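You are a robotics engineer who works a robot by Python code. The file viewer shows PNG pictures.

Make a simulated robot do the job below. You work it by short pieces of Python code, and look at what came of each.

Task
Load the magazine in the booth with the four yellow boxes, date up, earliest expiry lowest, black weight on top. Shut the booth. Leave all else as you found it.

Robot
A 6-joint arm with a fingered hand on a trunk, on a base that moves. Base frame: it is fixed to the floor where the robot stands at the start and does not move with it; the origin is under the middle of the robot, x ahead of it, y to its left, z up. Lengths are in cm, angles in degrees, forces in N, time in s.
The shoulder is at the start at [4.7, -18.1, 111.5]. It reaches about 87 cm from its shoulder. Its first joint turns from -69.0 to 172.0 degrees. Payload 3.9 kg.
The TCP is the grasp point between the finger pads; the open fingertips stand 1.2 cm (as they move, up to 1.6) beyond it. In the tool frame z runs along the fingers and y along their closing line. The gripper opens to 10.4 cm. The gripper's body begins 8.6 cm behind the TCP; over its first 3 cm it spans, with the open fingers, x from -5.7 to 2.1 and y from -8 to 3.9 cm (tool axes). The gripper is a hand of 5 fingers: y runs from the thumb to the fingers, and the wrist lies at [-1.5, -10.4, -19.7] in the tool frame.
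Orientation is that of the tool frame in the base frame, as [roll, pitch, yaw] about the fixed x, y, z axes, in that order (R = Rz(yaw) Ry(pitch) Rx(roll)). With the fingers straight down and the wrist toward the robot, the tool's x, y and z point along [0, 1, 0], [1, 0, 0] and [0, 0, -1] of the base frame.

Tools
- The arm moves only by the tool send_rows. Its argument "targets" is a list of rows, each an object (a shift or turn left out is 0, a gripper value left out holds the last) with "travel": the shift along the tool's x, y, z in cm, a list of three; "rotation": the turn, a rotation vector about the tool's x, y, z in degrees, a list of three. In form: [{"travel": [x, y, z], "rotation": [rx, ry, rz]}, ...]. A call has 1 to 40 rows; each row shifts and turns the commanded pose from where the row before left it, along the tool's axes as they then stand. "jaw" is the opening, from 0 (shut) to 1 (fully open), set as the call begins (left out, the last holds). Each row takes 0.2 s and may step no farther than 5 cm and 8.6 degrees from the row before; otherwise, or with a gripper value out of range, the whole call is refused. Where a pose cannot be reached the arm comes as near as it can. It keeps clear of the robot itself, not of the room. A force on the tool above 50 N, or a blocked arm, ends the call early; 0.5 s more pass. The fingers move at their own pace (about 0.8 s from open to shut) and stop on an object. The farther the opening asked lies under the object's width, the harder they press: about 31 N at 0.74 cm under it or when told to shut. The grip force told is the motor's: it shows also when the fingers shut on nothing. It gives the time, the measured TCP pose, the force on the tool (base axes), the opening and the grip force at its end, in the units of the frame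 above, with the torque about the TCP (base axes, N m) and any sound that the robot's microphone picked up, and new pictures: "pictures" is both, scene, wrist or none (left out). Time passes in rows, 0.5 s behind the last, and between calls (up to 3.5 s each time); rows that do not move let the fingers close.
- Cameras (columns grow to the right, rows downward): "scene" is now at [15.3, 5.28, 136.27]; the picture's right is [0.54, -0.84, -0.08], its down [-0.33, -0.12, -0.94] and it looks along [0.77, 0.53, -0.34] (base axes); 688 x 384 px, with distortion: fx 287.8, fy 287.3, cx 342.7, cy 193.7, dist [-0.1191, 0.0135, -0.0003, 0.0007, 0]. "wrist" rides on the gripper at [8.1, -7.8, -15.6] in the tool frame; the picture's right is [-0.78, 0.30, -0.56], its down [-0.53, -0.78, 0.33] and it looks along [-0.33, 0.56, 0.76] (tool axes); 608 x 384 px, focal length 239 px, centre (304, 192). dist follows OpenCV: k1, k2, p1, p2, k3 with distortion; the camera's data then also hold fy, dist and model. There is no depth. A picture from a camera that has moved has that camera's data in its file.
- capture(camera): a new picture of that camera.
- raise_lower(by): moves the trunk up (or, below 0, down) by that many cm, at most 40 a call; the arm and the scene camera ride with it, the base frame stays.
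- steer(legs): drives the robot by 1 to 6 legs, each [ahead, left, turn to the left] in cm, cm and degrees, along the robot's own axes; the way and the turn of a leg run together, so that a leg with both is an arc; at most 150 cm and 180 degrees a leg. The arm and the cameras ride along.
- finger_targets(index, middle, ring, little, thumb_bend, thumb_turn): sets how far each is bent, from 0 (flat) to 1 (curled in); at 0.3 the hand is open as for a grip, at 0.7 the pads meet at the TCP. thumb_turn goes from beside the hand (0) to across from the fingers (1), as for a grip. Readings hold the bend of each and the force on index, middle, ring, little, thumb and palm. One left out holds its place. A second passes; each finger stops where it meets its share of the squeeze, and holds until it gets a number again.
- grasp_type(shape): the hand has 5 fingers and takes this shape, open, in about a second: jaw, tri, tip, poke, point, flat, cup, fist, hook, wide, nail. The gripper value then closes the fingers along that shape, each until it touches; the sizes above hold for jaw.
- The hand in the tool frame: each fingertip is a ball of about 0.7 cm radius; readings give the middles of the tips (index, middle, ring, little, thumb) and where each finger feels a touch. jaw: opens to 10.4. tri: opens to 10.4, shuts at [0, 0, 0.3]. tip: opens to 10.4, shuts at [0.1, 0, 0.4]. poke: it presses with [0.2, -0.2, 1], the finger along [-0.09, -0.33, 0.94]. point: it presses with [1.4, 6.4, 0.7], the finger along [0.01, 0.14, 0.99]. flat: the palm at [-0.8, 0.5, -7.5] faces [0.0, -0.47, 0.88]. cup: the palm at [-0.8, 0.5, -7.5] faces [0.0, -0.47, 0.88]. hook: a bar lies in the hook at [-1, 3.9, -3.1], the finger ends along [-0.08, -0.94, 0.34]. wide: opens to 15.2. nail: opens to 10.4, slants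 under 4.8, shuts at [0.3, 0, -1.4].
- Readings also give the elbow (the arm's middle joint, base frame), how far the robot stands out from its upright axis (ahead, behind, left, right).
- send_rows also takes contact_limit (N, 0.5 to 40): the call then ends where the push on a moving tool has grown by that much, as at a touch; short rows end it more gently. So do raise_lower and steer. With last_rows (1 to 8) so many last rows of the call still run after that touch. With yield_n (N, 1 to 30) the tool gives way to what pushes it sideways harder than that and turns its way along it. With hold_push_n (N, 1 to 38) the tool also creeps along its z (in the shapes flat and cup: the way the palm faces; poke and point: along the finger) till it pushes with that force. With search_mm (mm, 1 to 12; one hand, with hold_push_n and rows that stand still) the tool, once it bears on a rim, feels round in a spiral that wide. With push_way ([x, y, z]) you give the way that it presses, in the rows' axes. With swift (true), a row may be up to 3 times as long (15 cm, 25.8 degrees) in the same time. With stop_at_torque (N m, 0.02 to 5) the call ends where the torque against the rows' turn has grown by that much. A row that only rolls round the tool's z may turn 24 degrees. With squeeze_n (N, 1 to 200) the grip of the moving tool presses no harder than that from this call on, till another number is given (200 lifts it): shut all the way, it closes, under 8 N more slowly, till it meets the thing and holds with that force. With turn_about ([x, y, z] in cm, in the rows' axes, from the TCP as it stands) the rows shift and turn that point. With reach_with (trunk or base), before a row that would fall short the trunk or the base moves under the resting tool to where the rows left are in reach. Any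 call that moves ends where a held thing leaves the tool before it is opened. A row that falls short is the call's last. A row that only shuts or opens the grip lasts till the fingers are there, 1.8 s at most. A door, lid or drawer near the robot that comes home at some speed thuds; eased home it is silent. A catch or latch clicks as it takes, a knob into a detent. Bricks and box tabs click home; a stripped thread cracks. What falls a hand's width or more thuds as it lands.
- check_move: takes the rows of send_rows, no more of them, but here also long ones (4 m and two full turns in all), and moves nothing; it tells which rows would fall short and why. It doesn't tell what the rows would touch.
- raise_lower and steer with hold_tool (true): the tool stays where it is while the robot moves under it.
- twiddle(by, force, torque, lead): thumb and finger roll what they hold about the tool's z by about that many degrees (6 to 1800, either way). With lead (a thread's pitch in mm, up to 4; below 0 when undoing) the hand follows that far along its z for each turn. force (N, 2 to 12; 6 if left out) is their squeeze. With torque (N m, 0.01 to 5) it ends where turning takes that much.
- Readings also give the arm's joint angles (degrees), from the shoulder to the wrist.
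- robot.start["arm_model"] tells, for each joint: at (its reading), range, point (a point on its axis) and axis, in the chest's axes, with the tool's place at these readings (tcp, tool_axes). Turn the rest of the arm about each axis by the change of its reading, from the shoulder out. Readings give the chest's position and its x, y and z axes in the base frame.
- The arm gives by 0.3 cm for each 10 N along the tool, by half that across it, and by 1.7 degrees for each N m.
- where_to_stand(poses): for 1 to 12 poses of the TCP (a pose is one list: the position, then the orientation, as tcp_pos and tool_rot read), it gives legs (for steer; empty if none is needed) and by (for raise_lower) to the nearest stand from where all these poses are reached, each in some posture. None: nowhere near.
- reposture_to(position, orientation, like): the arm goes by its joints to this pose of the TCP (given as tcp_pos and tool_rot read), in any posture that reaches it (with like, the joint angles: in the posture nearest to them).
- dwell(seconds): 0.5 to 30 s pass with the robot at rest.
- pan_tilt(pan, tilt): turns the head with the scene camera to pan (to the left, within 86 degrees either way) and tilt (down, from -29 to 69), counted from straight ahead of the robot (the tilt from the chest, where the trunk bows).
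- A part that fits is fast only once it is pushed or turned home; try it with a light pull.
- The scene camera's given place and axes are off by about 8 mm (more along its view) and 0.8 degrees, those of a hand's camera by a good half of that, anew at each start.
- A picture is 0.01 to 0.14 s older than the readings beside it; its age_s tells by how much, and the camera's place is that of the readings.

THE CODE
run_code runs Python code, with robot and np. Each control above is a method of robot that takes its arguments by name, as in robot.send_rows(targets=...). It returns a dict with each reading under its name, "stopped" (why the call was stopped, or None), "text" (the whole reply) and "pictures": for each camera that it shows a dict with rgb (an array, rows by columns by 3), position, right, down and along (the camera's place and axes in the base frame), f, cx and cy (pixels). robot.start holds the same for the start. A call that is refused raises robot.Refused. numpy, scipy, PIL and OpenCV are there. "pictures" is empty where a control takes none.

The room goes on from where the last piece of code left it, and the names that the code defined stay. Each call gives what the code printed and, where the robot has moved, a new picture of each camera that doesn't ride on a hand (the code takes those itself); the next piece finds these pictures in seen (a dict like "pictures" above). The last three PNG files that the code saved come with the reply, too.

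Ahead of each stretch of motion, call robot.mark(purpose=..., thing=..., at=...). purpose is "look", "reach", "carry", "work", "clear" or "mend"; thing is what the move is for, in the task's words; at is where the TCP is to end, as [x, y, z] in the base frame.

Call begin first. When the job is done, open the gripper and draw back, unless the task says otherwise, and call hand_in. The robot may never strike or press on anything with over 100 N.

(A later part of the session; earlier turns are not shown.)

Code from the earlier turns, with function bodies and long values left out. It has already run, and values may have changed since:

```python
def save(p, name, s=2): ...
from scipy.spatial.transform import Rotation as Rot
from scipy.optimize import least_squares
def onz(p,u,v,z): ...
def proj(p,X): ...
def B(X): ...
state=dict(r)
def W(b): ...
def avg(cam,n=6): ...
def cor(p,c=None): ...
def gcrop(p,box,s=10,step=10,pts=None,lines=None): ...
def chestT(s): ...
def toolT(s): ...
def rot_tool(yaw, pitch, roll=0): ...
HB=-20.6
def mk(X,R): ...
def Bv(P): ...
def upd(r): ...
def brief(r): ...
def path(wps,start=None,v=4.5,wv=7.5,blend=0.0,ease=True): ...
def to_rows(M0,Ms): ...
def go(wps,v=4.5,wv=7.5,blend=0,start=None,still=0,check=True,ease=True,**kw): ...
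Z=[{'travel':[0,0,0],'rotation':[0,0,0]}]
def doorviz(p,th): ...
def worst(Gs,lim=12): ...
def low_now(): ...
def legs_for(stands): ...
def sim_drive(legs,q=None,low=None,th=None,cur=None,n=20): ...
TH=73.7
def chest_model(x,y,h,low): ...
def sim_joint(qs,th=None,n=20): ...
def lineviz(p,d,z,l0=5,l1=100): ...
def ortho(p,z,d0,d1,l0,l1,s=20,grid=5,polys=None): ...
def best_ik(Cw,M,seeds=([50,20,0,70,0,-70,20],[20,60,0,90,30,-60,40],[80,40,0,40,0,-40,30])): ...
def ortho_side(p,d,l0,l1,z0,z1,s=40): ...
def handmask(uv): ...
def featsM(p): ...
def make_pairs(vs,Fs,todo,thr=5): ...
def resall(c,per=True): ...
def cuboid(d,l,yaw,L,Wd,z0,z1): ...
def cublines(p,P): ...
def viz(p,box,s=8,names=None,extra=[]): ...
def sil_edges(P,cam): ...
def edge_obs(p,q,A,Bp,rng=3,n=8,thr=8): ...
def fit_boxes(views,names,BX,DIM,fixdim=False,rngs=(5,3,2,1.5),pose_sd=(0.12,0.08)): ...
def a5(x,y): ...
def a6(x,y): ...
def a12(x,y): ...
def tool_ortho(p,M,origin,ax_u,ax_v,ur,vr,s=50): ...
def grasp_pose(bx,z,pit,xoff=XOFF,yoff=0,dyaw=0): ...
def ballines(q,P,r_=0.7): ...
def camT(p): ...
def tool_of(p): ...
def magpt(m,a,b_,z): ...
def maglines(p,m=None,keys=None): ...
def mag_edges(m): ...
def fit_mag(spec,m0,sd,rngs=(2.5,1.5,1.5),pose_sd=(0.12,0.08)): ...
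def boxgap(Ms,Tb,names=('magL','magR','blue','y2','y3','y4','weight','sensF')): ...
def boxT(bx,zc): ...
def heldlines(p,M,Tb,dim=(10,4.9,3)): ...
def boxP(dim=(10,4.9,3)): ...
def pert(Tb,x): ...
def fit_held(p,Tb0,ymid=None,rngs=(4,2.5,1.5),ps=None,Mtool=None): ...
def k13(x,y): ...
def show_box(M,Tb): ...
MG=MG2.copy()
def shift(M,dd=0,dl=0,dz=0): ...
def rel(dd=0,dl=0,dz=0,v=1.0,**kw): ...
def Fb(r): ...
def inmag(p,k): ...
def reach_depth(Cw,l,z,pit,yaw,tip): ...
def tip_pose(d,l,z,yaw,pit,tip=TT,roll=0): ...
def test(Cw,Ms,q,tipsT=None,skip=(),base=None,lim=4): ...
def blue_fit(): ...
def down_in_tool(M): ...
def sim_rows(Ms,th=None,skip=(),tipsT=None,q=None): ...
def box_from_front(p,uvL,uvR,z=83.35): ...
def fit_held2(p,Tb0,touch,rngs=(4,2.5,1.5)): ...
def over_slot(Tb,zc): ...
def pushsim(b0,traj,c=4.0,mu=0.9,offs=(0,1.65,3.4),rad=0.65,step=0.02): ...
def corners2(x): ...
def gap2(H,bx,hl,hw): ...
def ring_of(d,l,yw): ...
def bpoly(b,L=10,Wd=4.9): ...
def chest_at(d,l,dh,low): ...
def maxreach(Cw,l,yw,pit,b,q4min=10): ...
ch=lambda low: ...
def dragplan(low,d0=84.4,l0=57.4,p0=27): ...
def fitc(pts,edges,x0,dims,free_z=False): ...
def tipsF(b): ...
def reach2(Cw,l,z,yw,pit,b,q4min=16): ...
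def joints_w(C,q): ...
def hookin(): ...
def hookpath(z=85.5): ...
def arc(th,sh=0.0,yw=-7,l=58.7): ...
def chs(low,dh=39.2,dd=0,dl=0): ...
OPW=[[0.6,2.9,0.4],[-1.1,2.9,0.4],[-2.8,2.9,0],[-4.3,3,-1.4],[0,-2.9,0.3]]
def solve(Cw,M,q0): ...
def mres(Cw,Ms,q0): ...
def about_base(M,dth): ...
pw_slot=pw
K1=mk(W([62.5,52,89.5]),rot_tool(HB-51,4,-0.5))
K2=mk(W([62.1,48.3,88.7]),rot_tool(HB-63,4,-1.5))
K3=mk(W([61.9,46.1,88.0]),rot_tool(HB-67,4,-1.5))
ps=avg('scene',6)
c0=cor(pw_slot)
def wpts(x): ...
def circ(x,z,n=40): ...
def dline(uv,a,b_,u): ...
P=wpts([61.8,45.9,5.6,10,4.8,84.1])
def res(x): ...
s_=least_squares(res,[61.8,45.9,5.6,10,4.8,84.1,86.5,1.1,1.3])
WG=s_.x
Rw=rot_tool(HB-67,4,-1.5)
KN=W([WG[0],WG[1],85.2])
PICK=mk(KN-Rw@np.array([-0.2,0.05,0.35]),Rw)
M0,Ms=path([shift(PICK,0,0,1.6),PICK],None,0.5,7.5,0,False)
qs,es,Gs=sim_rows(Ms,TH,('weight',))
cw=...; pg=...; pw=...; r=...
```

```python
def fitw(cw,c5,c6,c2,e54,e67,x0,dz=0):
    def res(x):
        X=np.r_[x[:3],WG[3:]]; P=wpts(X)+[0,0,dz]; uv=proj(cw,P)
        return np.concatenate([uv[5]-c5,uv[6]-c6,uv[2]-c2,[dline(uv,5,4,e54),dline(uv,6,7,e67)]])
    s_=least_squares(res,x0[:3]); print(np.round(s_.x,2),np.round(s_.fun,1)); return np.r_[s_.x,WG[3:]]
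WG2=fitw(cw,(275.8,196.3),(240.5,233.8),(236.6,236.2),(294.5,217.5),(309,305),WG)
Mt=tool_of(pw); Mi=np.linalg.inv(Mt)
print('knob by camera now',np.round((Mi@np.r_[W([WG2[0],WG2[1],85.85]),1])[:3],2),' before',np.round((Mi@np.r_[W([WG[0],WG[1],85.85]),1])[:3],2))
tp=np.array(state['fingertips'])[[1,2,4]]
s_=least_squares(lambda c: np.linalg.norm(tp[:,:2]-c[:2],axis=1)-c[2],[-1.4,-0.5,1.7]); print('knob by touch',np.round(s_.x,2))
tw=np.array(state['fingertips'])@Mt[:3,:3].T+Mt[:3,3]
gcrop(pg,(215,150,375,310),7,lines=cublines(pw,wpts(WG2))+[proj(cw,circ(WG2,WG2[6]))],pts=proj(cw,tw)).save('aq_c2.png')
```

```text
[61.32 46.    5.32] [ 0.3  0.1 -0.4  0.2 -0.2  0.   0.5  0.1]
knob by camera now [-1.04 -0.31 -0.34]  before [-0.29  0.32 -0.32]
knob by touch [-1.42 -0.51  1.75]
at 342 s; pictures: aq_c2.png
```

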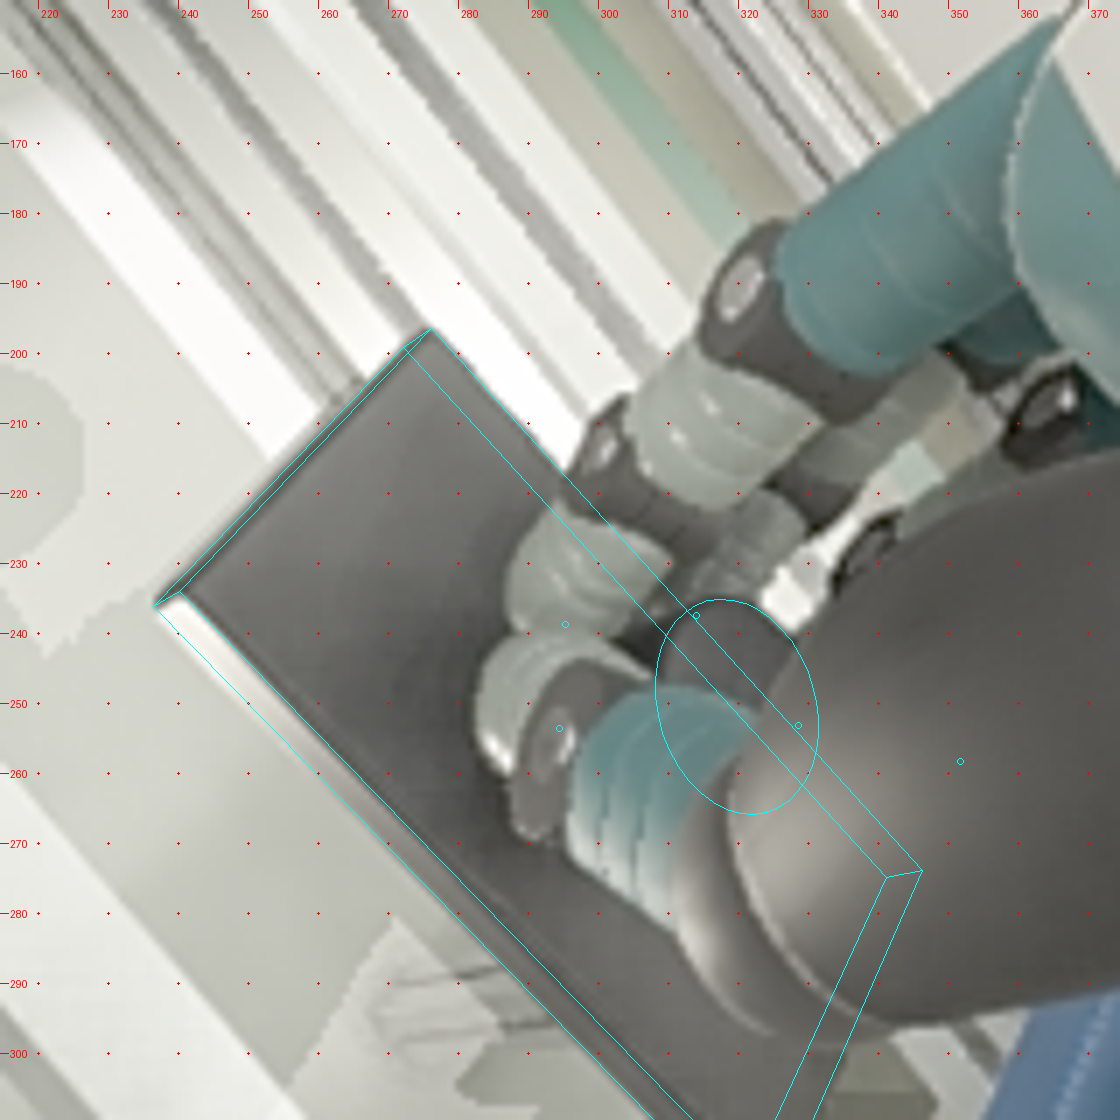

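```python
Mc=toolT(state); KN=(Mc@np.array([-1.42,-0.51,0.3,1]))[:3]; KN[2]=85.2; print('knob',np.round(B(KN),2))
for yw,pit,rol in ((-67,4,-4.5),(-69,4,-4.5),(-70,4,-4)):
    Rw=rot_tool(HB+yw,pit,rol); PICK=mk(KN-Rw@np.array([-0.12,0.0,0.35]),Rw)
    qs,es,Gs=sim_rows([PICK],TH,('weight',),OPW); print(yw,pit,rol,np.round(qs[-1]),round(es[0],2),worst(Gs,3),robot.check_move(targets=to_rows(*path([PICK],None,0.5)))['text'][:22])
```

```text
knob [61.08 45.9  85.2 ]
-67 4 -4.5 [ 105.   42.    0.   27.  -36. -101.   63.] 0.0 {'table': (1.5, 'tip', 0), 'magL': (0.8, 'hand', 0)} every row is in reach

-69 4 -4.5 [ 108.   41.    0.   23.  -38. -100.   65.] 0.0 {'table': (1.5, 'tip', 0), 'magL': (1.1, 'hand', 0)} every row is in reach

-70 4 -4 [ 108.   41.    0.   23.  -38. -100.   66.] 0.0 {'table': (1.5, 'tip', 0), 'magL': (1.1, 'hand', 0)} every row is in reach
at 342 s; pictures: scene
```

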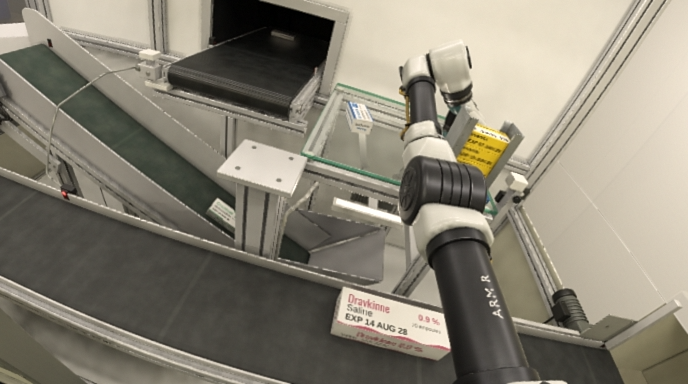

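```python
Rw=rot_tool(HB-69,4,-4.3); PICK=mk(KN-Rw@np.array([-0.12,0.0,0.35]),Rw)
robot.mark(purpose='mend',thing='black weight',at=[float(x) for x in PICK[:3,3]])
r=upd(robot.send_rows(targets=Z*2,jaw=0.42,squeeze_n=200)); brief(r)
r=go([PICK],v=0.4,contact_limit=3,ease=False,still=1)
pw=avg('wrist',8); pg=dict(pw); pg['rgb']=np.clip((pw['rgb']/255.)**0.55*255,0,255); cw=cor(pw)
Mt=tool_of(pw); Mi=np.linalg.inv(Mt); print('knob in tool (touch based)',np.round((Mi@np.r_[KN,1])[:3],2))
gcrop(pg,(215,165,375,310),7,lines=cublines(pw,wpts(WG2))+[proj(cw,circ(WG2,WG2[6]))]).save('ar_c.png')
```

```text
t 343.6 stop None | tcp [62.58 45.99 85.46] rot [176.1, 1.5, 2.1] F [-0.4, -0.6, 0.7] Tq [0.02, 0.01, -0.04] w 4.42 ff 0.0 [0.0, 0.0, 0.0, 0.0, 0.1, 0.0] q [106.4, 41.6, 0.0, 26.3, -35.9, -98.3, 64.6] trunk [-6.5, 39.3]
    mean force [-0.09, 0.2, 0.2]
t 344.9 stop None | tcp [61.13 45.83 85.67] rot [175.9, 4.5, 0.6] F [0.5, 0.4, -0.9] Tq [0.05, 0.02, 0.01] w 4.42 ff 0.1 [0.0, 0.1, 0.0, 0.0, 0.2, 0.0] q [105.1, 41.3, 0.0, 28.2, -36.9, -102.2, 63.5] trunk [-6.5, 39.3]
knob in tool (touch based) [-0.05  0.22  0.35]
at 345 s; pictures: scene, ar_c.png
```

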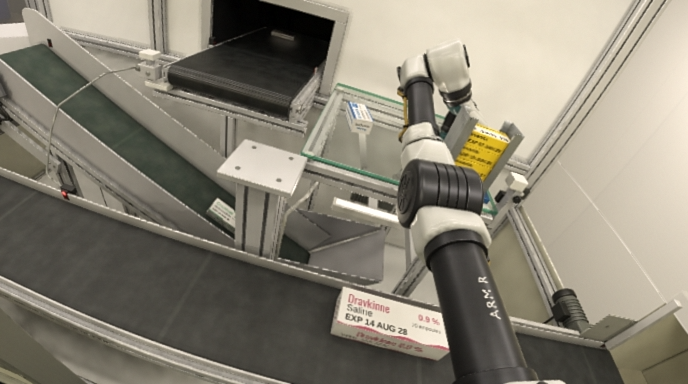

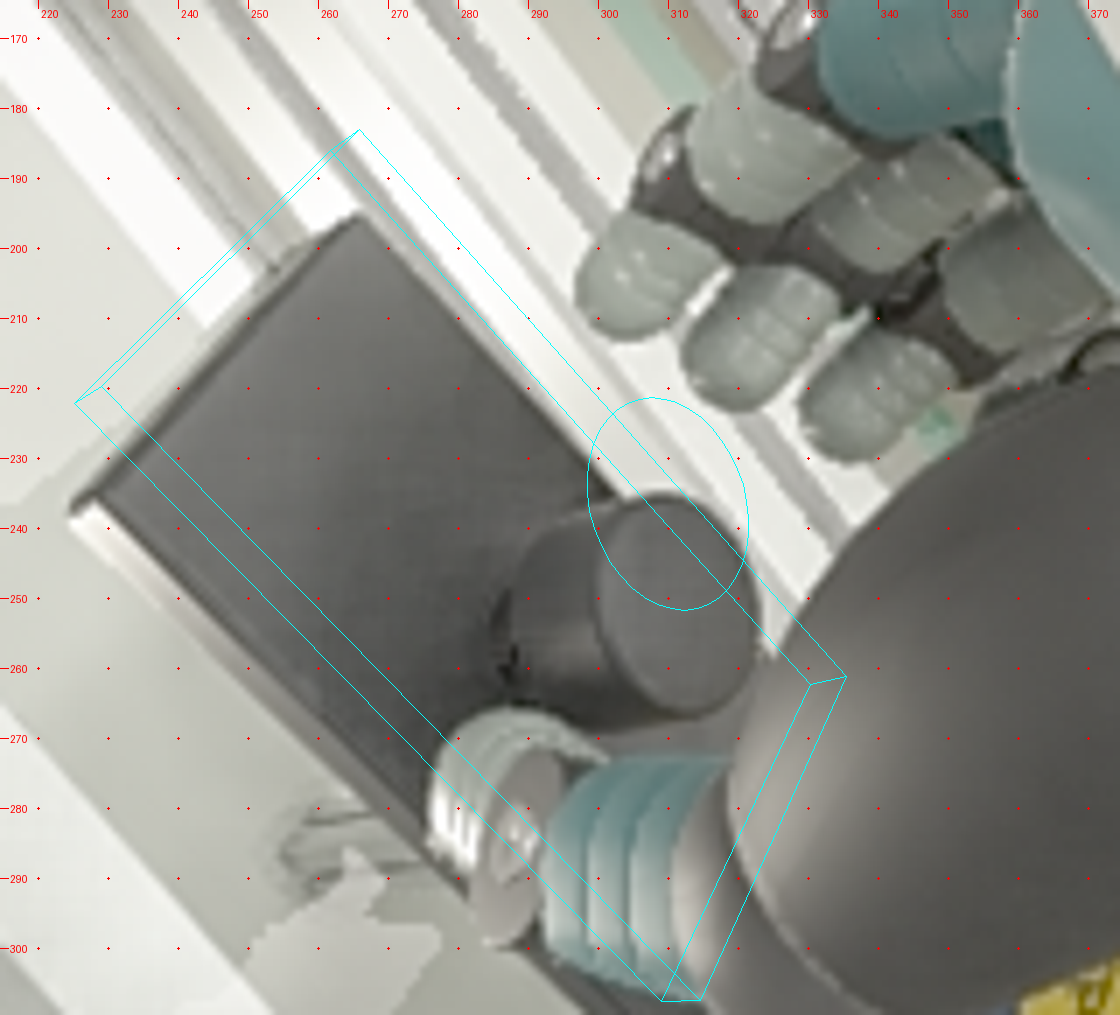

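```python
WG3=fitw(cw,(265.8,194.6),(228,234.6),(224.3,237.8),(325,258.5),(275.5,282),WG2)
kc=(Mi@np.r_[W([WG3[0],WG3[1],85.85]),1])[:3]; print('camera',np.round(kc,2)); kr=kc+[-0.38,-0.2,0.65]
gcrop(pg,(215,165,375,310),7,lines=cublines(pw,wpts(WG3))+[proj(cw,circ(WG3,WG3[6]))]).save('ar_c2.png')
KN=(Mt@np.r_[kr,1])[:3]; print(np.round(kr,2),np.round(B(KN),2)); KN[2]=85.2
for yw,pit,rol in ((-69,4,-5),(-69,3,-5.5),(-71,3,-5)):
    Rw=rot_tool(HB+yw,pit,rol); PICK=mk(KN-Rw@np.array([-0.1,0.0,0.35]),Rw)
    qs,es,Gs=sim_rows([PICK],TH,('weight',),OPW); print(yw,pit,rol,np.round(qs[-1]),round(es[0],2),worst(Gs,3),robot.check_move(targets=to_rows(*path([PICK],None,0.5)))['text'][:22])
```

```text
[60.55 46.73  6.03] [-0.2  0.   0.2  0.5 -0.1 -0.5 -0.4  0.3]
camera [-0.29 -0.7  -0.36]
[-0.67 -0.9   0.29] [60.09 46.72 85.22]
-69 4 -5 [ 103.   41.    0.   31.  -36. -104.   63.] 0.0 {'table': (1.5, 'tip', 0), 'magL': (0.6, 'hand', 0)} every row is in reach

-69 3 -5.5 [ 105.   41.    0.   28.  -36. -104.   64.] 0.01 {'table': (1.5, 'tip', 0), 'magL': (0.7, 'hand', 0)} every row is in reach

-71 3 -5 [ 106.   41.    0.   26.  -37. -104.   66.] 0.0 {'table': (1.5, 'tip', 0), 'magL': (0.9, 'hand', 0)} every row is in reach
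at 345 s; pictures: scene, ar_c2.png
```

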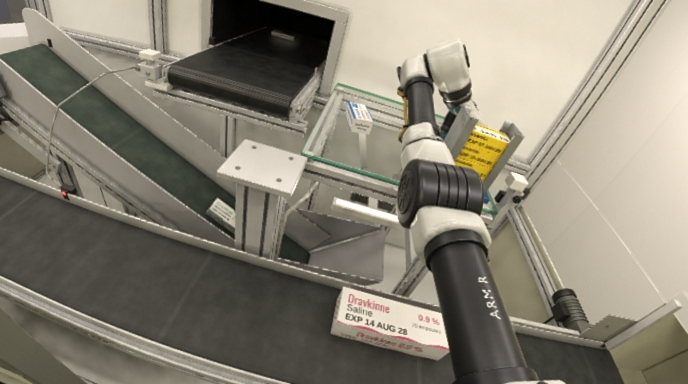

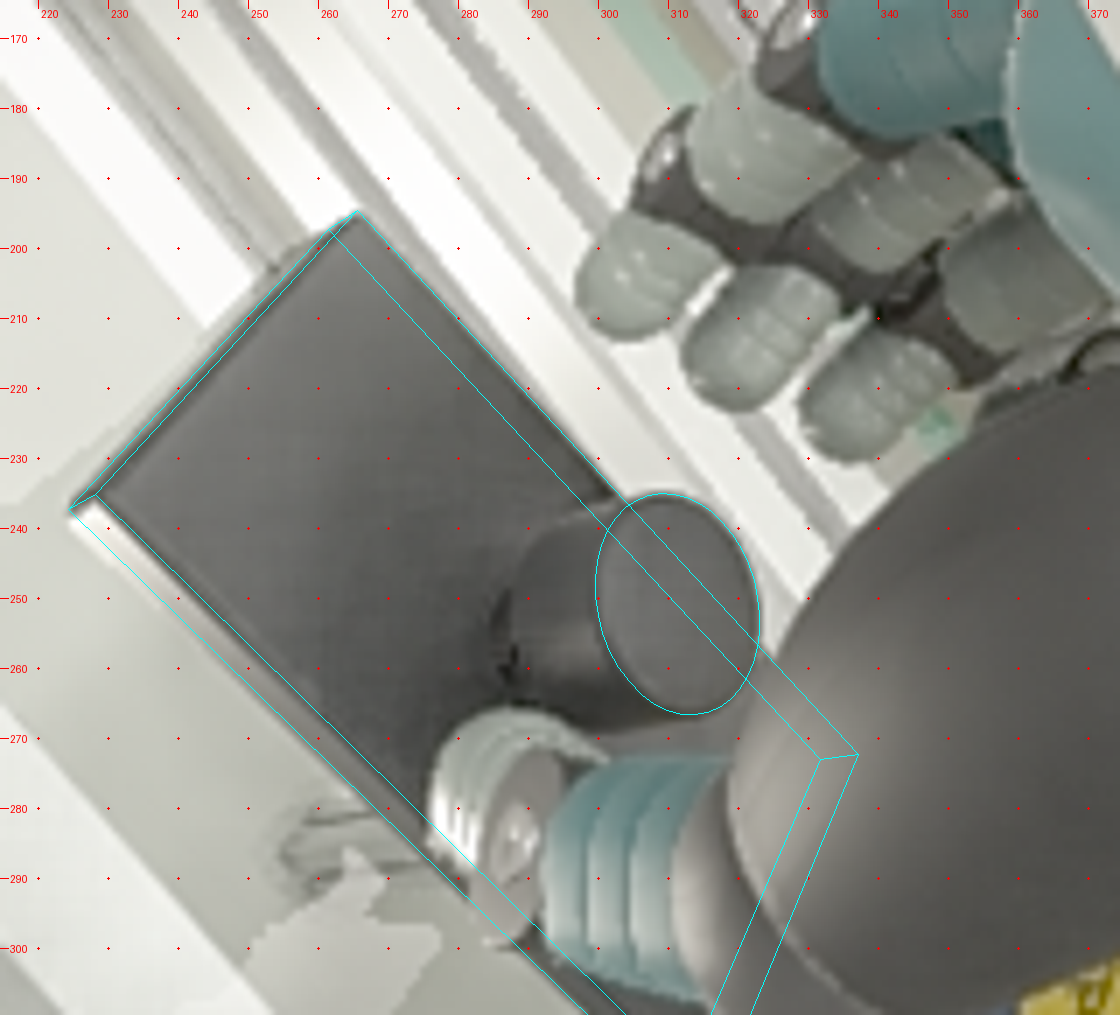

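```python
Rw=rot_tool(HB-71,3,-5); PICK=mk(KN-Rw@np.array([-0.08,0.0,0.35]),Rw)
r=go([PICK],v=0.3,contact_limit=3,ease=False,still=1)
Mt=toolT(state); kk=(np.linalg.inv(Mt)@np.r_[KN,1])[:3]; print('knob in tool',np.round(kk,2))
if r['stopped'] is None and abs(kk[0]+0.1)<0.25 and abs(kk[1])<0.4:
    r=upd(robot.send_rows(targets=Z*8,jaw=0,squeeze_n=7)); brief(r); print(np.round(state['fingertips'],2))
    pw=avg('wrist',8); pg=dict(pw); pg['rgb']=np.clip((pw['rgb']/255.)**0.55*255,0,255); cw=cor(pw)
    gcrop(pg,(205,165,365,310),7,lines=cublines(pw,wpts(WG3))+[proj(cw,circ(WG3,WG3[6]))]).save('as_c.png')
```

```text
t 346.2 stop None | tcp [60.16 46.84 85.45] rot [177.0, 5.1, -1.6] F [0.1, -0.4, 0.4] Tq [0.0, -0.02, 0.02] w 4.42 ff 0.0 [0.0, 0.0, 0.0, 0.0, 0.1, 0.0] q [105.1, 40.6, 0.0, 28.8, -36.7, -105.3, 65.0] trunk [-6.5, 39.3]
knob in tool [-0.08  0.07  0.26]
t 349.2 stop None | tcp [60.16 46.8  85.48] rot [177.0, 5.1, -1.6] F [0.2, 0.0, 0.3] Tq [-0.04, 0.0, -0.01] w 1.55 ff 5.5 [3.0, 2.5, 0.0, 0.0, 4.7, 0.0] q [105.2, 40.6, 0.0, 28.6, -36.8, -105.3, 65.0] trunk [-6.5, 39.3]
    mean force [-0.19, 0.0, 0.31]
    touch [[0.57, 1.14, 0.42], [-0.76, 0.9, 0.43], None, None, [0.0, -1.19, 0.32]]
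[[ 0.63  1.65  0.3 ]
 [-1.05  1.27  0.44]
 [-2.61  0.85  0.  ]
 [-4.3   1.12 -1.23]
 [-0.01 -1.79  0.27]]
at 349 s; pictures: scene, as_c.png
```

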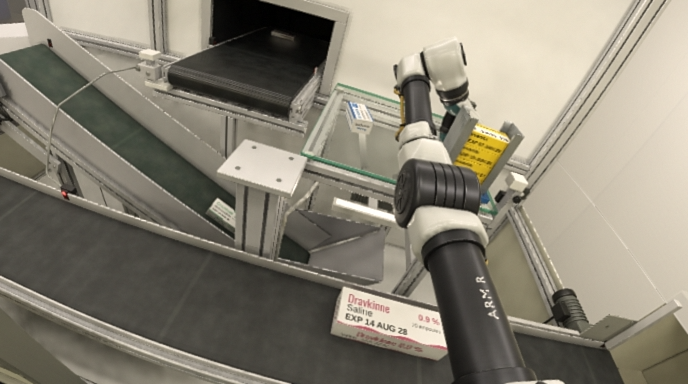

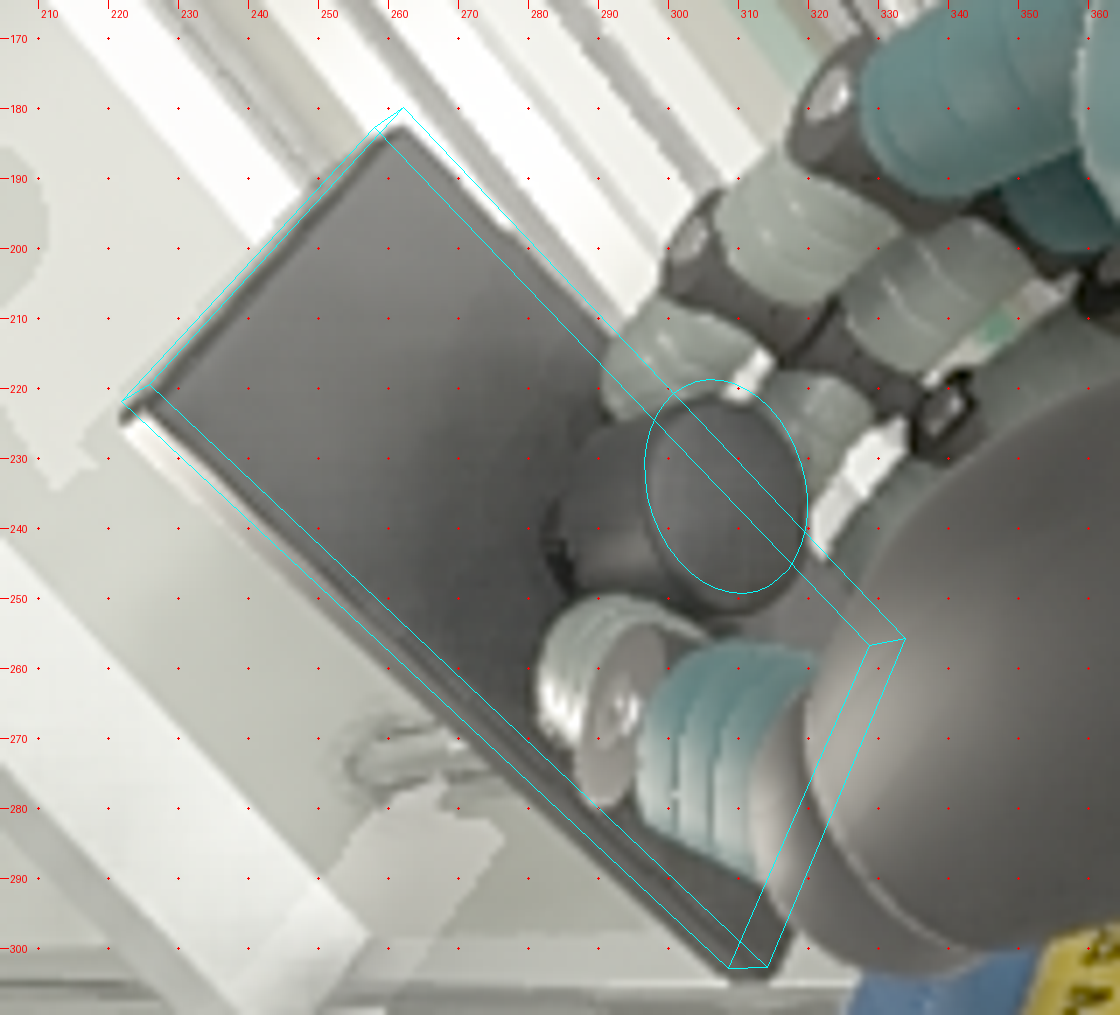

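```python
WG4=fitw(cw,(262.0,182.0),(224.8,222.3),(221.2,225),(293,213),(277,272),WG3)
Mg=tool_of(pw)
def wT(d,l,ywlong,z): return boxT([d,l,ywlong-90],z)     # plate centre frame, as a box
Tw=np.linalg.inv(Mg)@wT(*WG4[:3],83.7); print(np.round(Tw[:3,3],2))
def rotz(M,dyaw,P): return mk(W(P),Rot.from_euler('z',dyaw,degrees=True).as_matrix()@M[:3,:3])
Mg=toolT(state); qn=np.array(state['joint angles']); xb,yb,hb=state['robot x, y, heading']; En=np.linalg.inv(chest_model(xb,yb,hb,low_now()))@chestT(state)
L1=shift(Mg,0.2,0.2,2.2); L2=rotz(Mg,15,(61.5,51.5,89.3)); L3=rotz(Mg,42,(61.3,57,91))
M0,Ms=path([L1,L2,L3],None,1.5,7.5,1.0,False); qs,es,Gs=sim_rows(Ms,TH,('weight',)); print(len(Ms),round(max(es),2),worst(Gs,3),np.round(qs[:,3])); q=qs[-1]
for low in (12,8,4,2):
    qs,es,w_=test(chs(low,hb-HB),[shift(L3,0,0,low_now()-low)],q,None,('weight',),None,3); q=qs[-1]; print(low,np.round(q),round(es[0],2),w_)
for dth in (10,12):
    Sa=over_slot(Tw,102.2); Sp=about_base(Sa,dth); print(np.round(Bv(Sp[:3,3]),1),np.round(Bv(Sa[:3,3]),1))
    M0,Ms=path([Sp],shift(L3,0,0,14),2.5,7.5,0,False); qs,es,w_=test(chs(2,hb-HB),Ms,q,None,('weight',),None,4); print(np.round(qs[-1]),round(max(es),2),w_,boxgap(Ms,Tw,('magL','magR')))
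    qs,es,w_=test(chs(2,hb-HB-dth),[over_slot(Tw,z) for z in (102.2,100,98.5,97.3)],qs[-1],None,('weight',),None,4); print('  down',np.round(qs[-1]),round(max(es),2),w_)
```

```text
[60.43 46.92  6.01] [-0.2  0.1  0.3  0.1  0.  -0.4 -1.4  0.7]
[0.56 0.02 1.73]
9 0.02 {'magL': (1.5, 'hand', 0)} [21. 19. 23. 25. 28. 35. 41. 45. 49.]
12 [100.  34.   0.  44. -25. -98.  33.] 0.01 {}
8 [ 99.  33.   0.  37. -27. -94.  35.] 0.01 {}
4 [100.  31.   0.  27. -30. -89.  38.] 0.0 {}
2 [101.  30.   0.  20. -32. -85.  40.] 0.0 {}
[[ 50.4  59.4 104. ]] [[ 49.7  46.1 104. ]]
[  62.   49.    0.   93.   29. -108.   13.] 0.02 {} {'magL': (2.7, 4), 'magR': (11.5, 2)}
  down [  50.   54.    0.   97.   35. -100.   20.] 0.0 {'magL': (2.3, 'tip', 3), 'magR': (0.6, 'tip', 3)}
[[ 50.3  62.  104. ]] [[ 49.7  46.1 104. ]]
[  65.   44.    0.   91.   25. -109.   10.] 0.01 {} {'magL': (4.0, 3), 'magR': (12.1, 0)}
  down [  54.   48.    0.   95.   29. -102.   15.] 0.0 {'magL': (2.3, 'tip', 3), 'magR': (0.6, 'tip', 3)}
at 349 s; pictures: none, as the robot has not moved
```

```python
Send=over_slot(Tw,97.3)
robot.mark(purpose='carry',thing='black weight',at=[float(x) for x in Send[:3,3]])
M0,Ms=path([L1,L2,L3],None,1.2,6,1.0,True); rows=Z*2+to_rows(M0,Ms); print(robot.check_move(targets=rows)['text'][:60])
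r=upd(robot.send_rows(targets=rows,squeeze_n=13,contact_limit=10)); brief(r); print(np.round(state['fingertips'],2))
pw=avg('wrist',8); pg=dict(pw); pg['rgb']=np.clip((pw['rgb']/255.)**0.55*255,0,255); cw=cor(pw); Mt=tool_of(pw)
gcrop(pg,(205,165,365,310),7,lines=heldlines(pw,Mt,Tw,(WG[3],WG[4],0.7))).save('at_c.png')
```

```text
every row is in reach
fingertips at the last pose, as now be
t 355.2 stop None | tcp [61.15 57.02 90.9 ] rot [176.8, 5.3, 40.5] F [-0.1, 0.0, -2.0] Tq [0.0, -0.02, 0.02] w 1.48 ff 12.7 [7.9, 3.5, 0.0, 0.0, 11.2, 0.1] q [101.2, 35.2, 0.0, 51.0, -24.3, -102.4, 30.9] trunk [-6.5, 39.3]
    touch [[0.66, 1.25, 0.3], [-0.79, 0.93, 0.41], None, None, [0.07, -1.13, 0.25]]
[[ 0.7   1.66  0.49]
 [-1.05  1.27  0.44]
 [-2.61  0.85  0.  ]
 [-4.3   1.12 -1.23]
 [ 0.09 -1.64  0.3 ]]
at 355 s; pictures: scene, at_c.png
```

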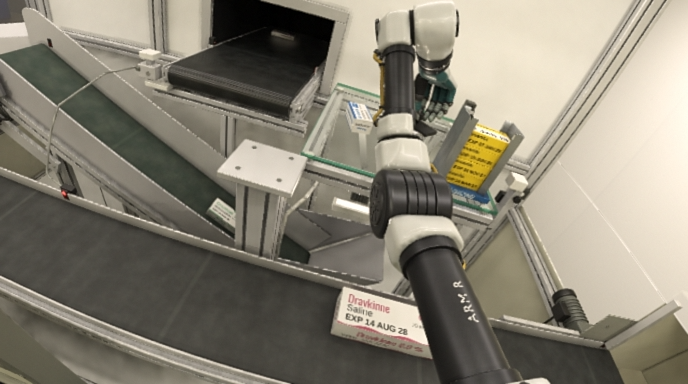

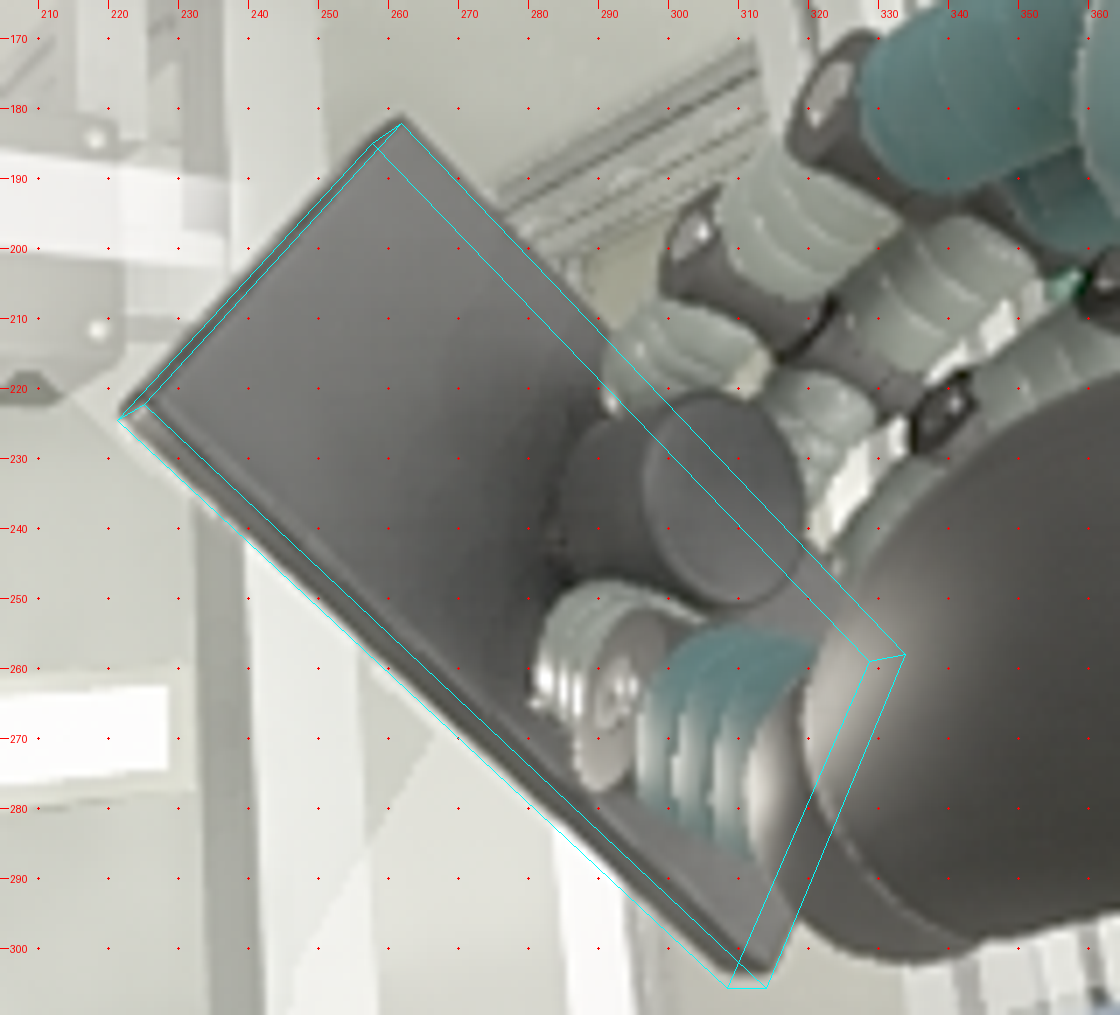

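```python
r=upd(robot.raise_lower(by=14)); brief(r)
assert r['tcp_pos'][2]>99 and r['width']>1.2
Sa=over_slot(Tw,102.2); Sp=about_base(Sa,12)
r=go([Sp],v=2.5,wv=6)
assert r['tcp_pos'][2]>103.4 and r['width']>1.2
r=upd(robot.steer(legs=[[0,0,-12]])); brief(r)
x=r['robot x, y, heading']; print('base',np.round(B([x[0],x[1],0])[:2],1),x[2]-HB)
pw=avg('wrist',8); pg=dict(pw); pg['rgb']=np.clip((pw['rgb']/255.)**0.7*255,0,255); cw=cor(pw); Mt=tool_of(pw); show_box(Mt,Tw)
gcrop(pg,(170,165,365,330),6,lines=heldlines(pw,Mt,Tw,(WG[3],WG[4],0.7))+maglines(pw)).save('au_c.png'); save(pw,'au_w.png',2)
```

```text
t 357.4 stop None | tcp [ 61.59  57.18 104.77] rot [176.8, 5.2, 40.5] F [0.5, -0.6, -2.2] Tq [0.03, -0.01, 0.0] w 1.52 ff 13.1 [7.7, 3.8, 0.0, 0.1, 11.3, 0.0] q [98.8, 30.1, 0.0, 25.1, -31.1, -87.6, 39.2] trunk [-20.5, 25.3]
    touch [[0.56, 1.18, 0.42], [-0.76, 0.95, 0.38], None, None, [0.13, -1.09, 0.33]]
t 360.7 stop None | tcp [ 50.    61.9  104.09] rot [177.1, 5.0, 94.4] F [-0.1, 0.0, -2.0] Tq [-0.04, 0.02, -0.02] w 1.58 ff 13.0 [8.1, 6.3, 0.0, 0.0, 11.4, 0.0] q [65.1, 43.9, 0.0, 92.7, 24.6, -110.4, 10.3] trunk [-20.5, 25.3]
    touch [[0.43, 1.26, 0.34], [-0.77, 0.94, 0.36], None, None, [-0.05, -1.15, 0.32]]
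t 362.0 stop None | tcp [ 49.48  46.18 104.16] rot [177.2, 5.0, 82.9] F [0.9, -0.1, -1.2] Tq [0.01, 0.04, 0.02] w 1.57 ff 12.8 [6.6, 6.1, 0.0, 0.0, 10.9, 0.0] q [65.2, 43.9, 0.0, 92.6, 24.9, -110.4, 10.0] trunk [-20.4, 25.3]
    touch [[0.49, 1.21, 0.35], [-0.77, 0.88, 0.42], None, None, [-0.12, -1.04, 0.39]]
base [-25.6  56.5] 36.1
box at [ 49.46  46.58 102.44] rot about (long,short,down) [ 0.3   0.13 -0.47]
at 362 s; pictures: scene, au_c.png, au_w.png
```

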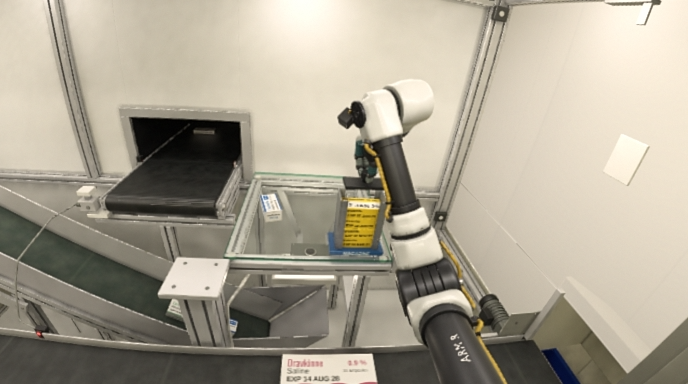

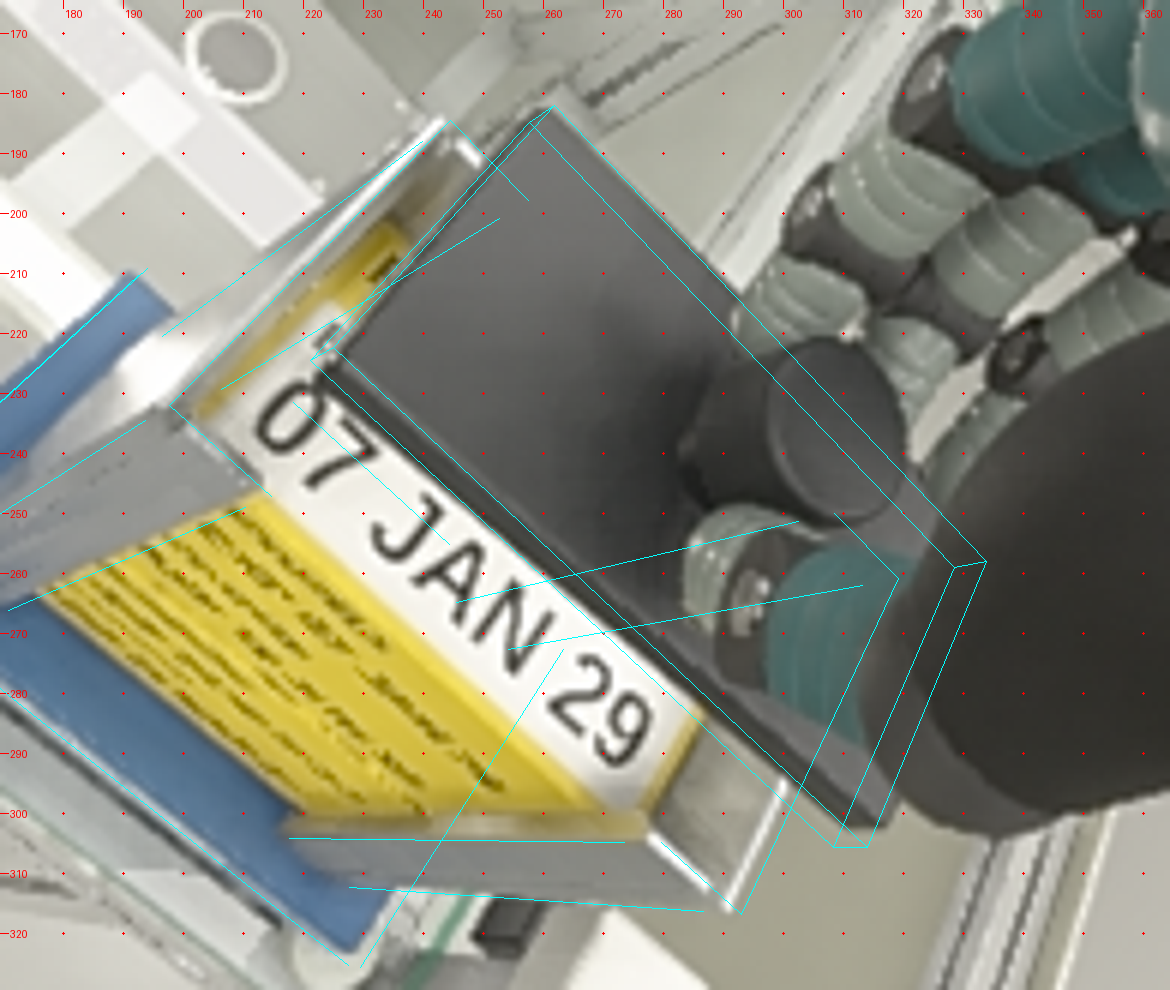

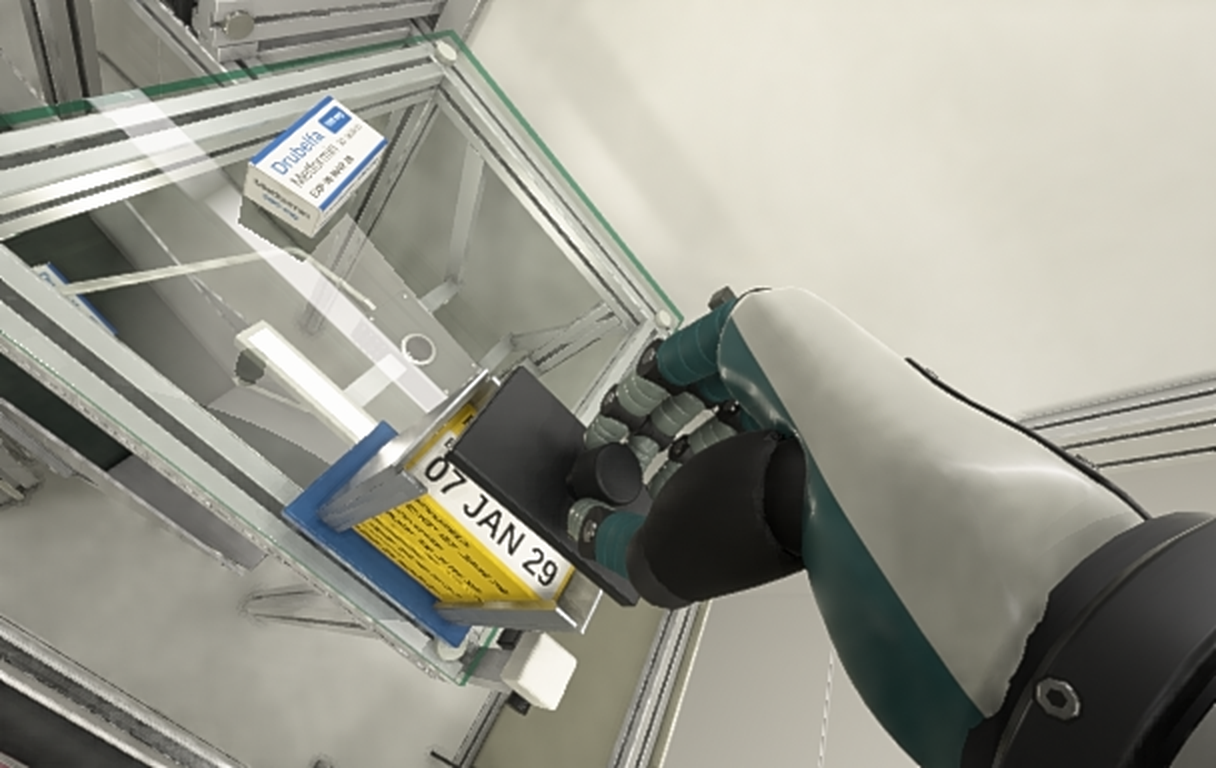

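```python
gcrop(pg,(205,170,335,325),8).save('av_c.png')
Pl=np.array([[sb*WG[3]/2,sa*WG[4]/2,z*0.35] for z in (1,-1) for sa,sb in((-1,1),(-1,-1),(1,-1),(1,1))])
def resw(x):
    A=Mt@pert(Tw,x); uv=proj(cw,Pl@A[:3,:3].T+A[:3,3])
    ang=np.linspace(0,2*np.pi,40); kt=proj(cw,np.c_[1.16*np.cos(ang),1.16*np.sin(ang),np.full(40,-3.0)]@A[:3,:3].T+A[:3,3])
    return np.concatenate([uv[7]-[261.8,182],uv[4]-[225,223.3],uv[0]-[221.3,225.8],uv[5]-[317.3,302],uv[1]-[311.8,302.5],[dline(uv,7,6,(293,214))],
        [kt[:,0].min()-297.3,kt[:,0].max()-320.3,kt[:,1].min()-220.7,kt[:,1].max()-251.8],x[:3]/0.2,x[3:]/2.0])
s_=least_squares(resw,np.zeros(6)); print(np.round(s_.x,2),np.round(s_.fun,1)); Tw2=pert(Tw,s_.x); show_box(Mt,Tw2)
E=mag_edges(MG); print({k:np.round(Bv(np.array(v)),1).tolist() for k,v in E.items()})
```

```text
[-0.01  0.14 -0.05 -0.77 -0.59 -2.06] [-0.7 -0.3  0.6  0.6  0.5  0.3 -0.5  0.9 -0.6  0.4  0.7 -0.4  0.3 -0.5
 -0.7 -0.1  0.7 -0.2 -0.4 -0.3 -1. ]
box at [ 49.59  46.57 102.49] rot about (long,short,down) [-0.48 -0.45 -2.53]
{'oFL': [[46.5, 52.1, 84.7], [46.5, 52.1, 98.2]], 'iFL': [[46.6, 50.2, 84.7], [46.6, 50.2, 98.2]], 'tFL': [[46.5, 52.1, 99.2], [46.6, 50.2, 99.2]], 'oFR': [[46.6, 40.6, 84.7], [46.6, 40.6, 98.2]], 'iFR': [[46.6, 42.4, 84.7], [46.6, 42.4, 98.2]], 'tFR': [[46.6, 40.6, 99.2], [46.6, 42.4, 99.2]], 'oBL': [[52.9, 52.1, 84.7], [52.9, 52.1, 98.2]], 'iBL': [[52.9, 50.3, 84.7], [52.9, 50.3, 98.2]], 'tBL': [[52.9, 52.1, 99.2], [52.9, 50.3, 99.2]], 'oBR': [[53.0, 40.6, 84.7], [53.0, 40.6, 98.2]], 'iBR': [[52.9, 42.5, 84.7], [52.9, 42.5, 98.2]], 'tBR': [[53.0, 40.6, 99.2], [52.9, 42.5, 99.2]], 'tL': [[46.5, 52.1, 99.2], [52.9, 52.1, 99.2]], 'bL': [[45.5, 53.4, 84.5], [53.9, 53.5, 84.5]], 'tR': [[46.6, 40.6, 99.2], [53.0, 40.6, 99.2]], 'bR': [[45.6, 39.2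, 84.5], [54.0, 39.3, 84.5]], 'bB': [[53.9, 48.8, 84.5], [54.0, 43.5, 84.5]], 'bF': [[45.5, 53.4, 83.8], [45.6, 39.2, 83.8]], 'bLb': [[45.5, 53.4, 83.8], [53.9, 53.5, 83.8]]}
at 362 s; pictures: av_c.png
```

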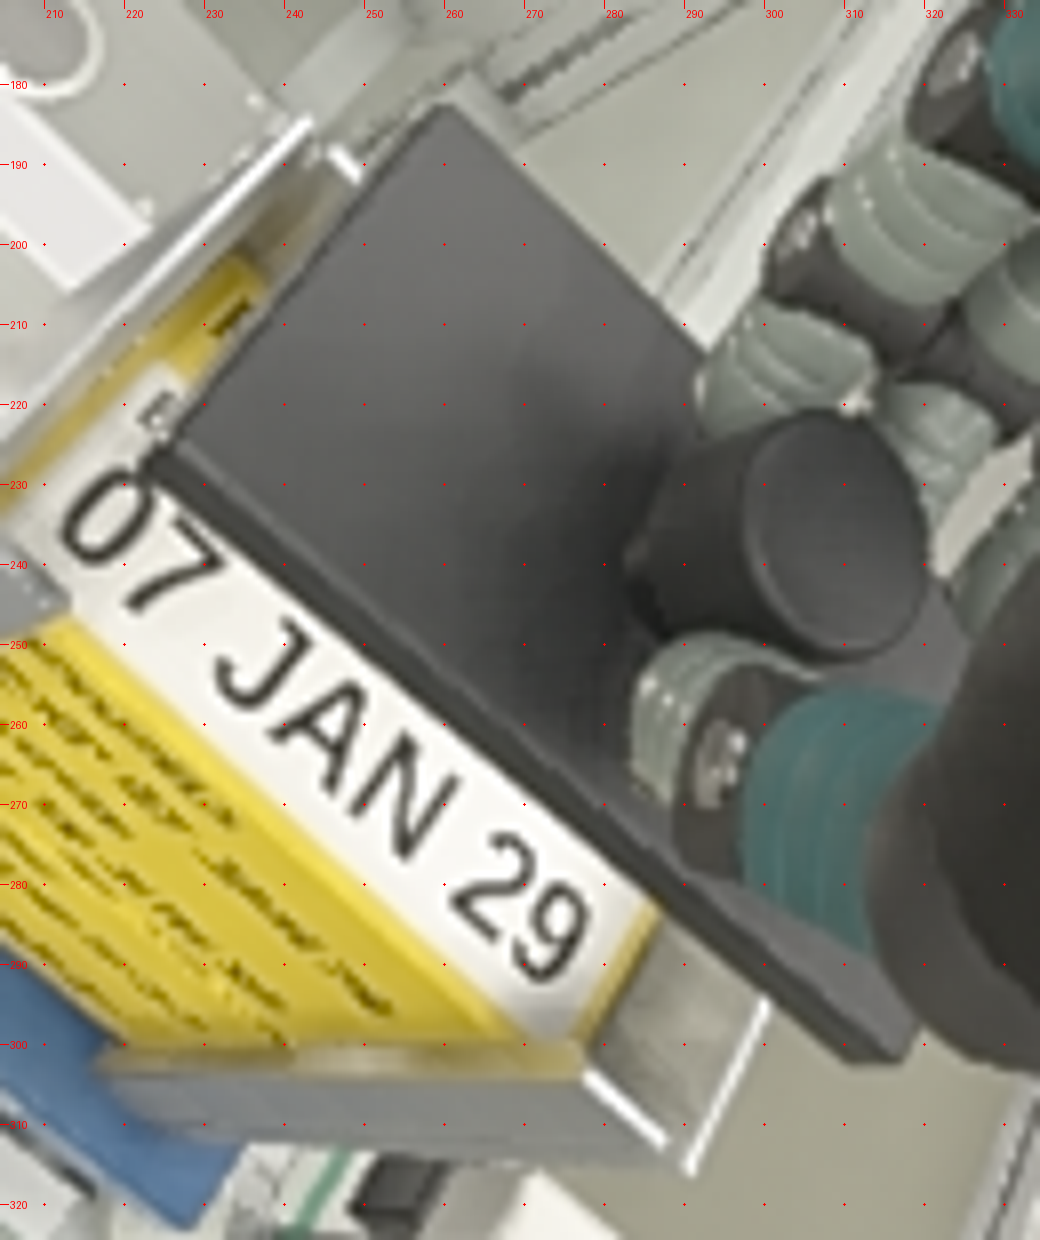

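```python
def resw(x):
    A=Mt@pert(Tw,x); uv=proj(cw,Pl@A[:3,:3].T+A[:3,3])
    ang=np.linspace(0,2*np.pi,40); kt=proj(cw,np.c_[1.16*np.cos(ang),1.16*np.sin(ang),np.full(40,-3.0)]@A[:3,:3].T+A[:3,3])
    return np.concatenate([uv[7]-[260.7,181.8],uv[4]-[225.3,225],uv[0]-[221.3,227.3],uv[5]-[316.8,302],uv[1]-[311.5,302.3],[dline(uv,7,6,(292.7,213))],
        [kt[:,0].min()-297.3,kt[:,0].max()-320.5,kt[:,1].min()-220.6,kt[:,1].max()-252],x[:3]/0.2,x[3:]/2.0])
s_=least_squares(resw,np.zeros(6)); print(np.round(s_.x,2),np.round(s_.fun,1)); Tw2=pert(Tw,s_.x); show_box(Mt,Tw2)
for nm,pp in (('left',[(242.8,184.3),(207,219.7)]),('right',[(300.3,294.5),(290.5,316.3)]),('front',[(277.5,303.3),(287.5,312.3)]),('back',[(245.5,188),(249.3,192)])):
    print(nm,[np.round(B(onz(cw,u,v,99.25))[:2],2) for u,v in pp])
print('box top corners',np.round(B(onz(cw,287.3,283,97.05))[:2],2),np.round(B(onz(cw,234,200.8,97.05))[:2],2))
```

```text
[-0.01  0.11 -0.05 -0.8   0.05 -2.93] [-0.2  0.   0.1  0.   0.2 -0.1  0.   0.5 -0.3  0.2 -0.  -0.2  0.1  0.1
 -0.4 -0.   0.6 -0.2 -0.4  0.  -1.5]
box at [ 49.57  46.57 102.49] rot about (long,short,down) [-0.51  0.19 -3.4 ]
left [array([52.71, 52.25]), array([47.76, 52.25])]
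right [array([48.64, 40.97]), array([46.48, 40.9 ])]
front [array([46.57, 42.71]), array([46.57, 41.37])]
back [array([52.64, 51.83]), array([52.63, 51.3 ])]
box top corners [49.6  41.61] [52.05 51.54]
at 362 s; pictures: none, as the robot has not moved
```

```python
SL2=[49.62,46.58,0.3]; ov=lambda z: boxT(SL2,z)@np.linalg.inv(Tw2)
r=go([ov(100.8)],v=0.8,wv=2,ease=False)
r=go([ov(96.9)],v=0.35,start=state['cmd'],contact_limit=3,ease=False,still=2,pictures='wrist')
show_box(toolT(state),Tw2); print(Fb(r))
pg=dict(r['pictures']['wrist']); pg['rgb']=np.clip((pg['rgb']/255.)**0.7*255,0,255); gcrop(pg,(170,140,365,330),6).save('aw_c.png')
```

```text
t 362.9 stop None | tcp [ 49.64  46.25 102.49] rot [177.7, 4.7, 79.6] F [0.5, -0.3, -1.5] Tq [0.0, 0.0, -0.03] w 1.53 ff 12.9 [6.9, 5.4, 0.0, 0.0, 10.8, 0.0] q [62.6, 43.6, 0.0, 93.1, 23.0, -109.7, 13.2] trunk [-20.4, 25.3]
    touch [[0.49, 1.09, 0.38], [-0.88, 0.89, 0.38], None, None, [0.08, -1.15, 0.25]]
t 366.0 stop stopped in row 13: the force on the tool changed by as much as was asked; the commanded pose now lies on the row's line, as far along as the tool got | tcp [49.42 46.11 99.03] rot [177.7, 4.7, 79.6] F [0.1, -0.2, -0.9] Tq [0.01, -0.02, 0.0] w 1.53 ff 12.7 [7.2, 5.9, 0.1, 0.0, 10.8, 0.0] q [55.2, 46.1, 0.0, 96.2, 26.5, -105.4, 17.3] trunk [-20.4, 25.3]
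    touch [[0.49, 1.23, 0.34], [-0.78, 0.95, 0.41], None, None, [0.04, -1.09, 0.27]]
box at [49.55 46.53 97.31] rot about (long,short,down) [-0.05  0.32 -0.1 ]
[ 0.16 -0.15 -0.9 ]
at 366 s; pictures: scene, aw_c.png
```

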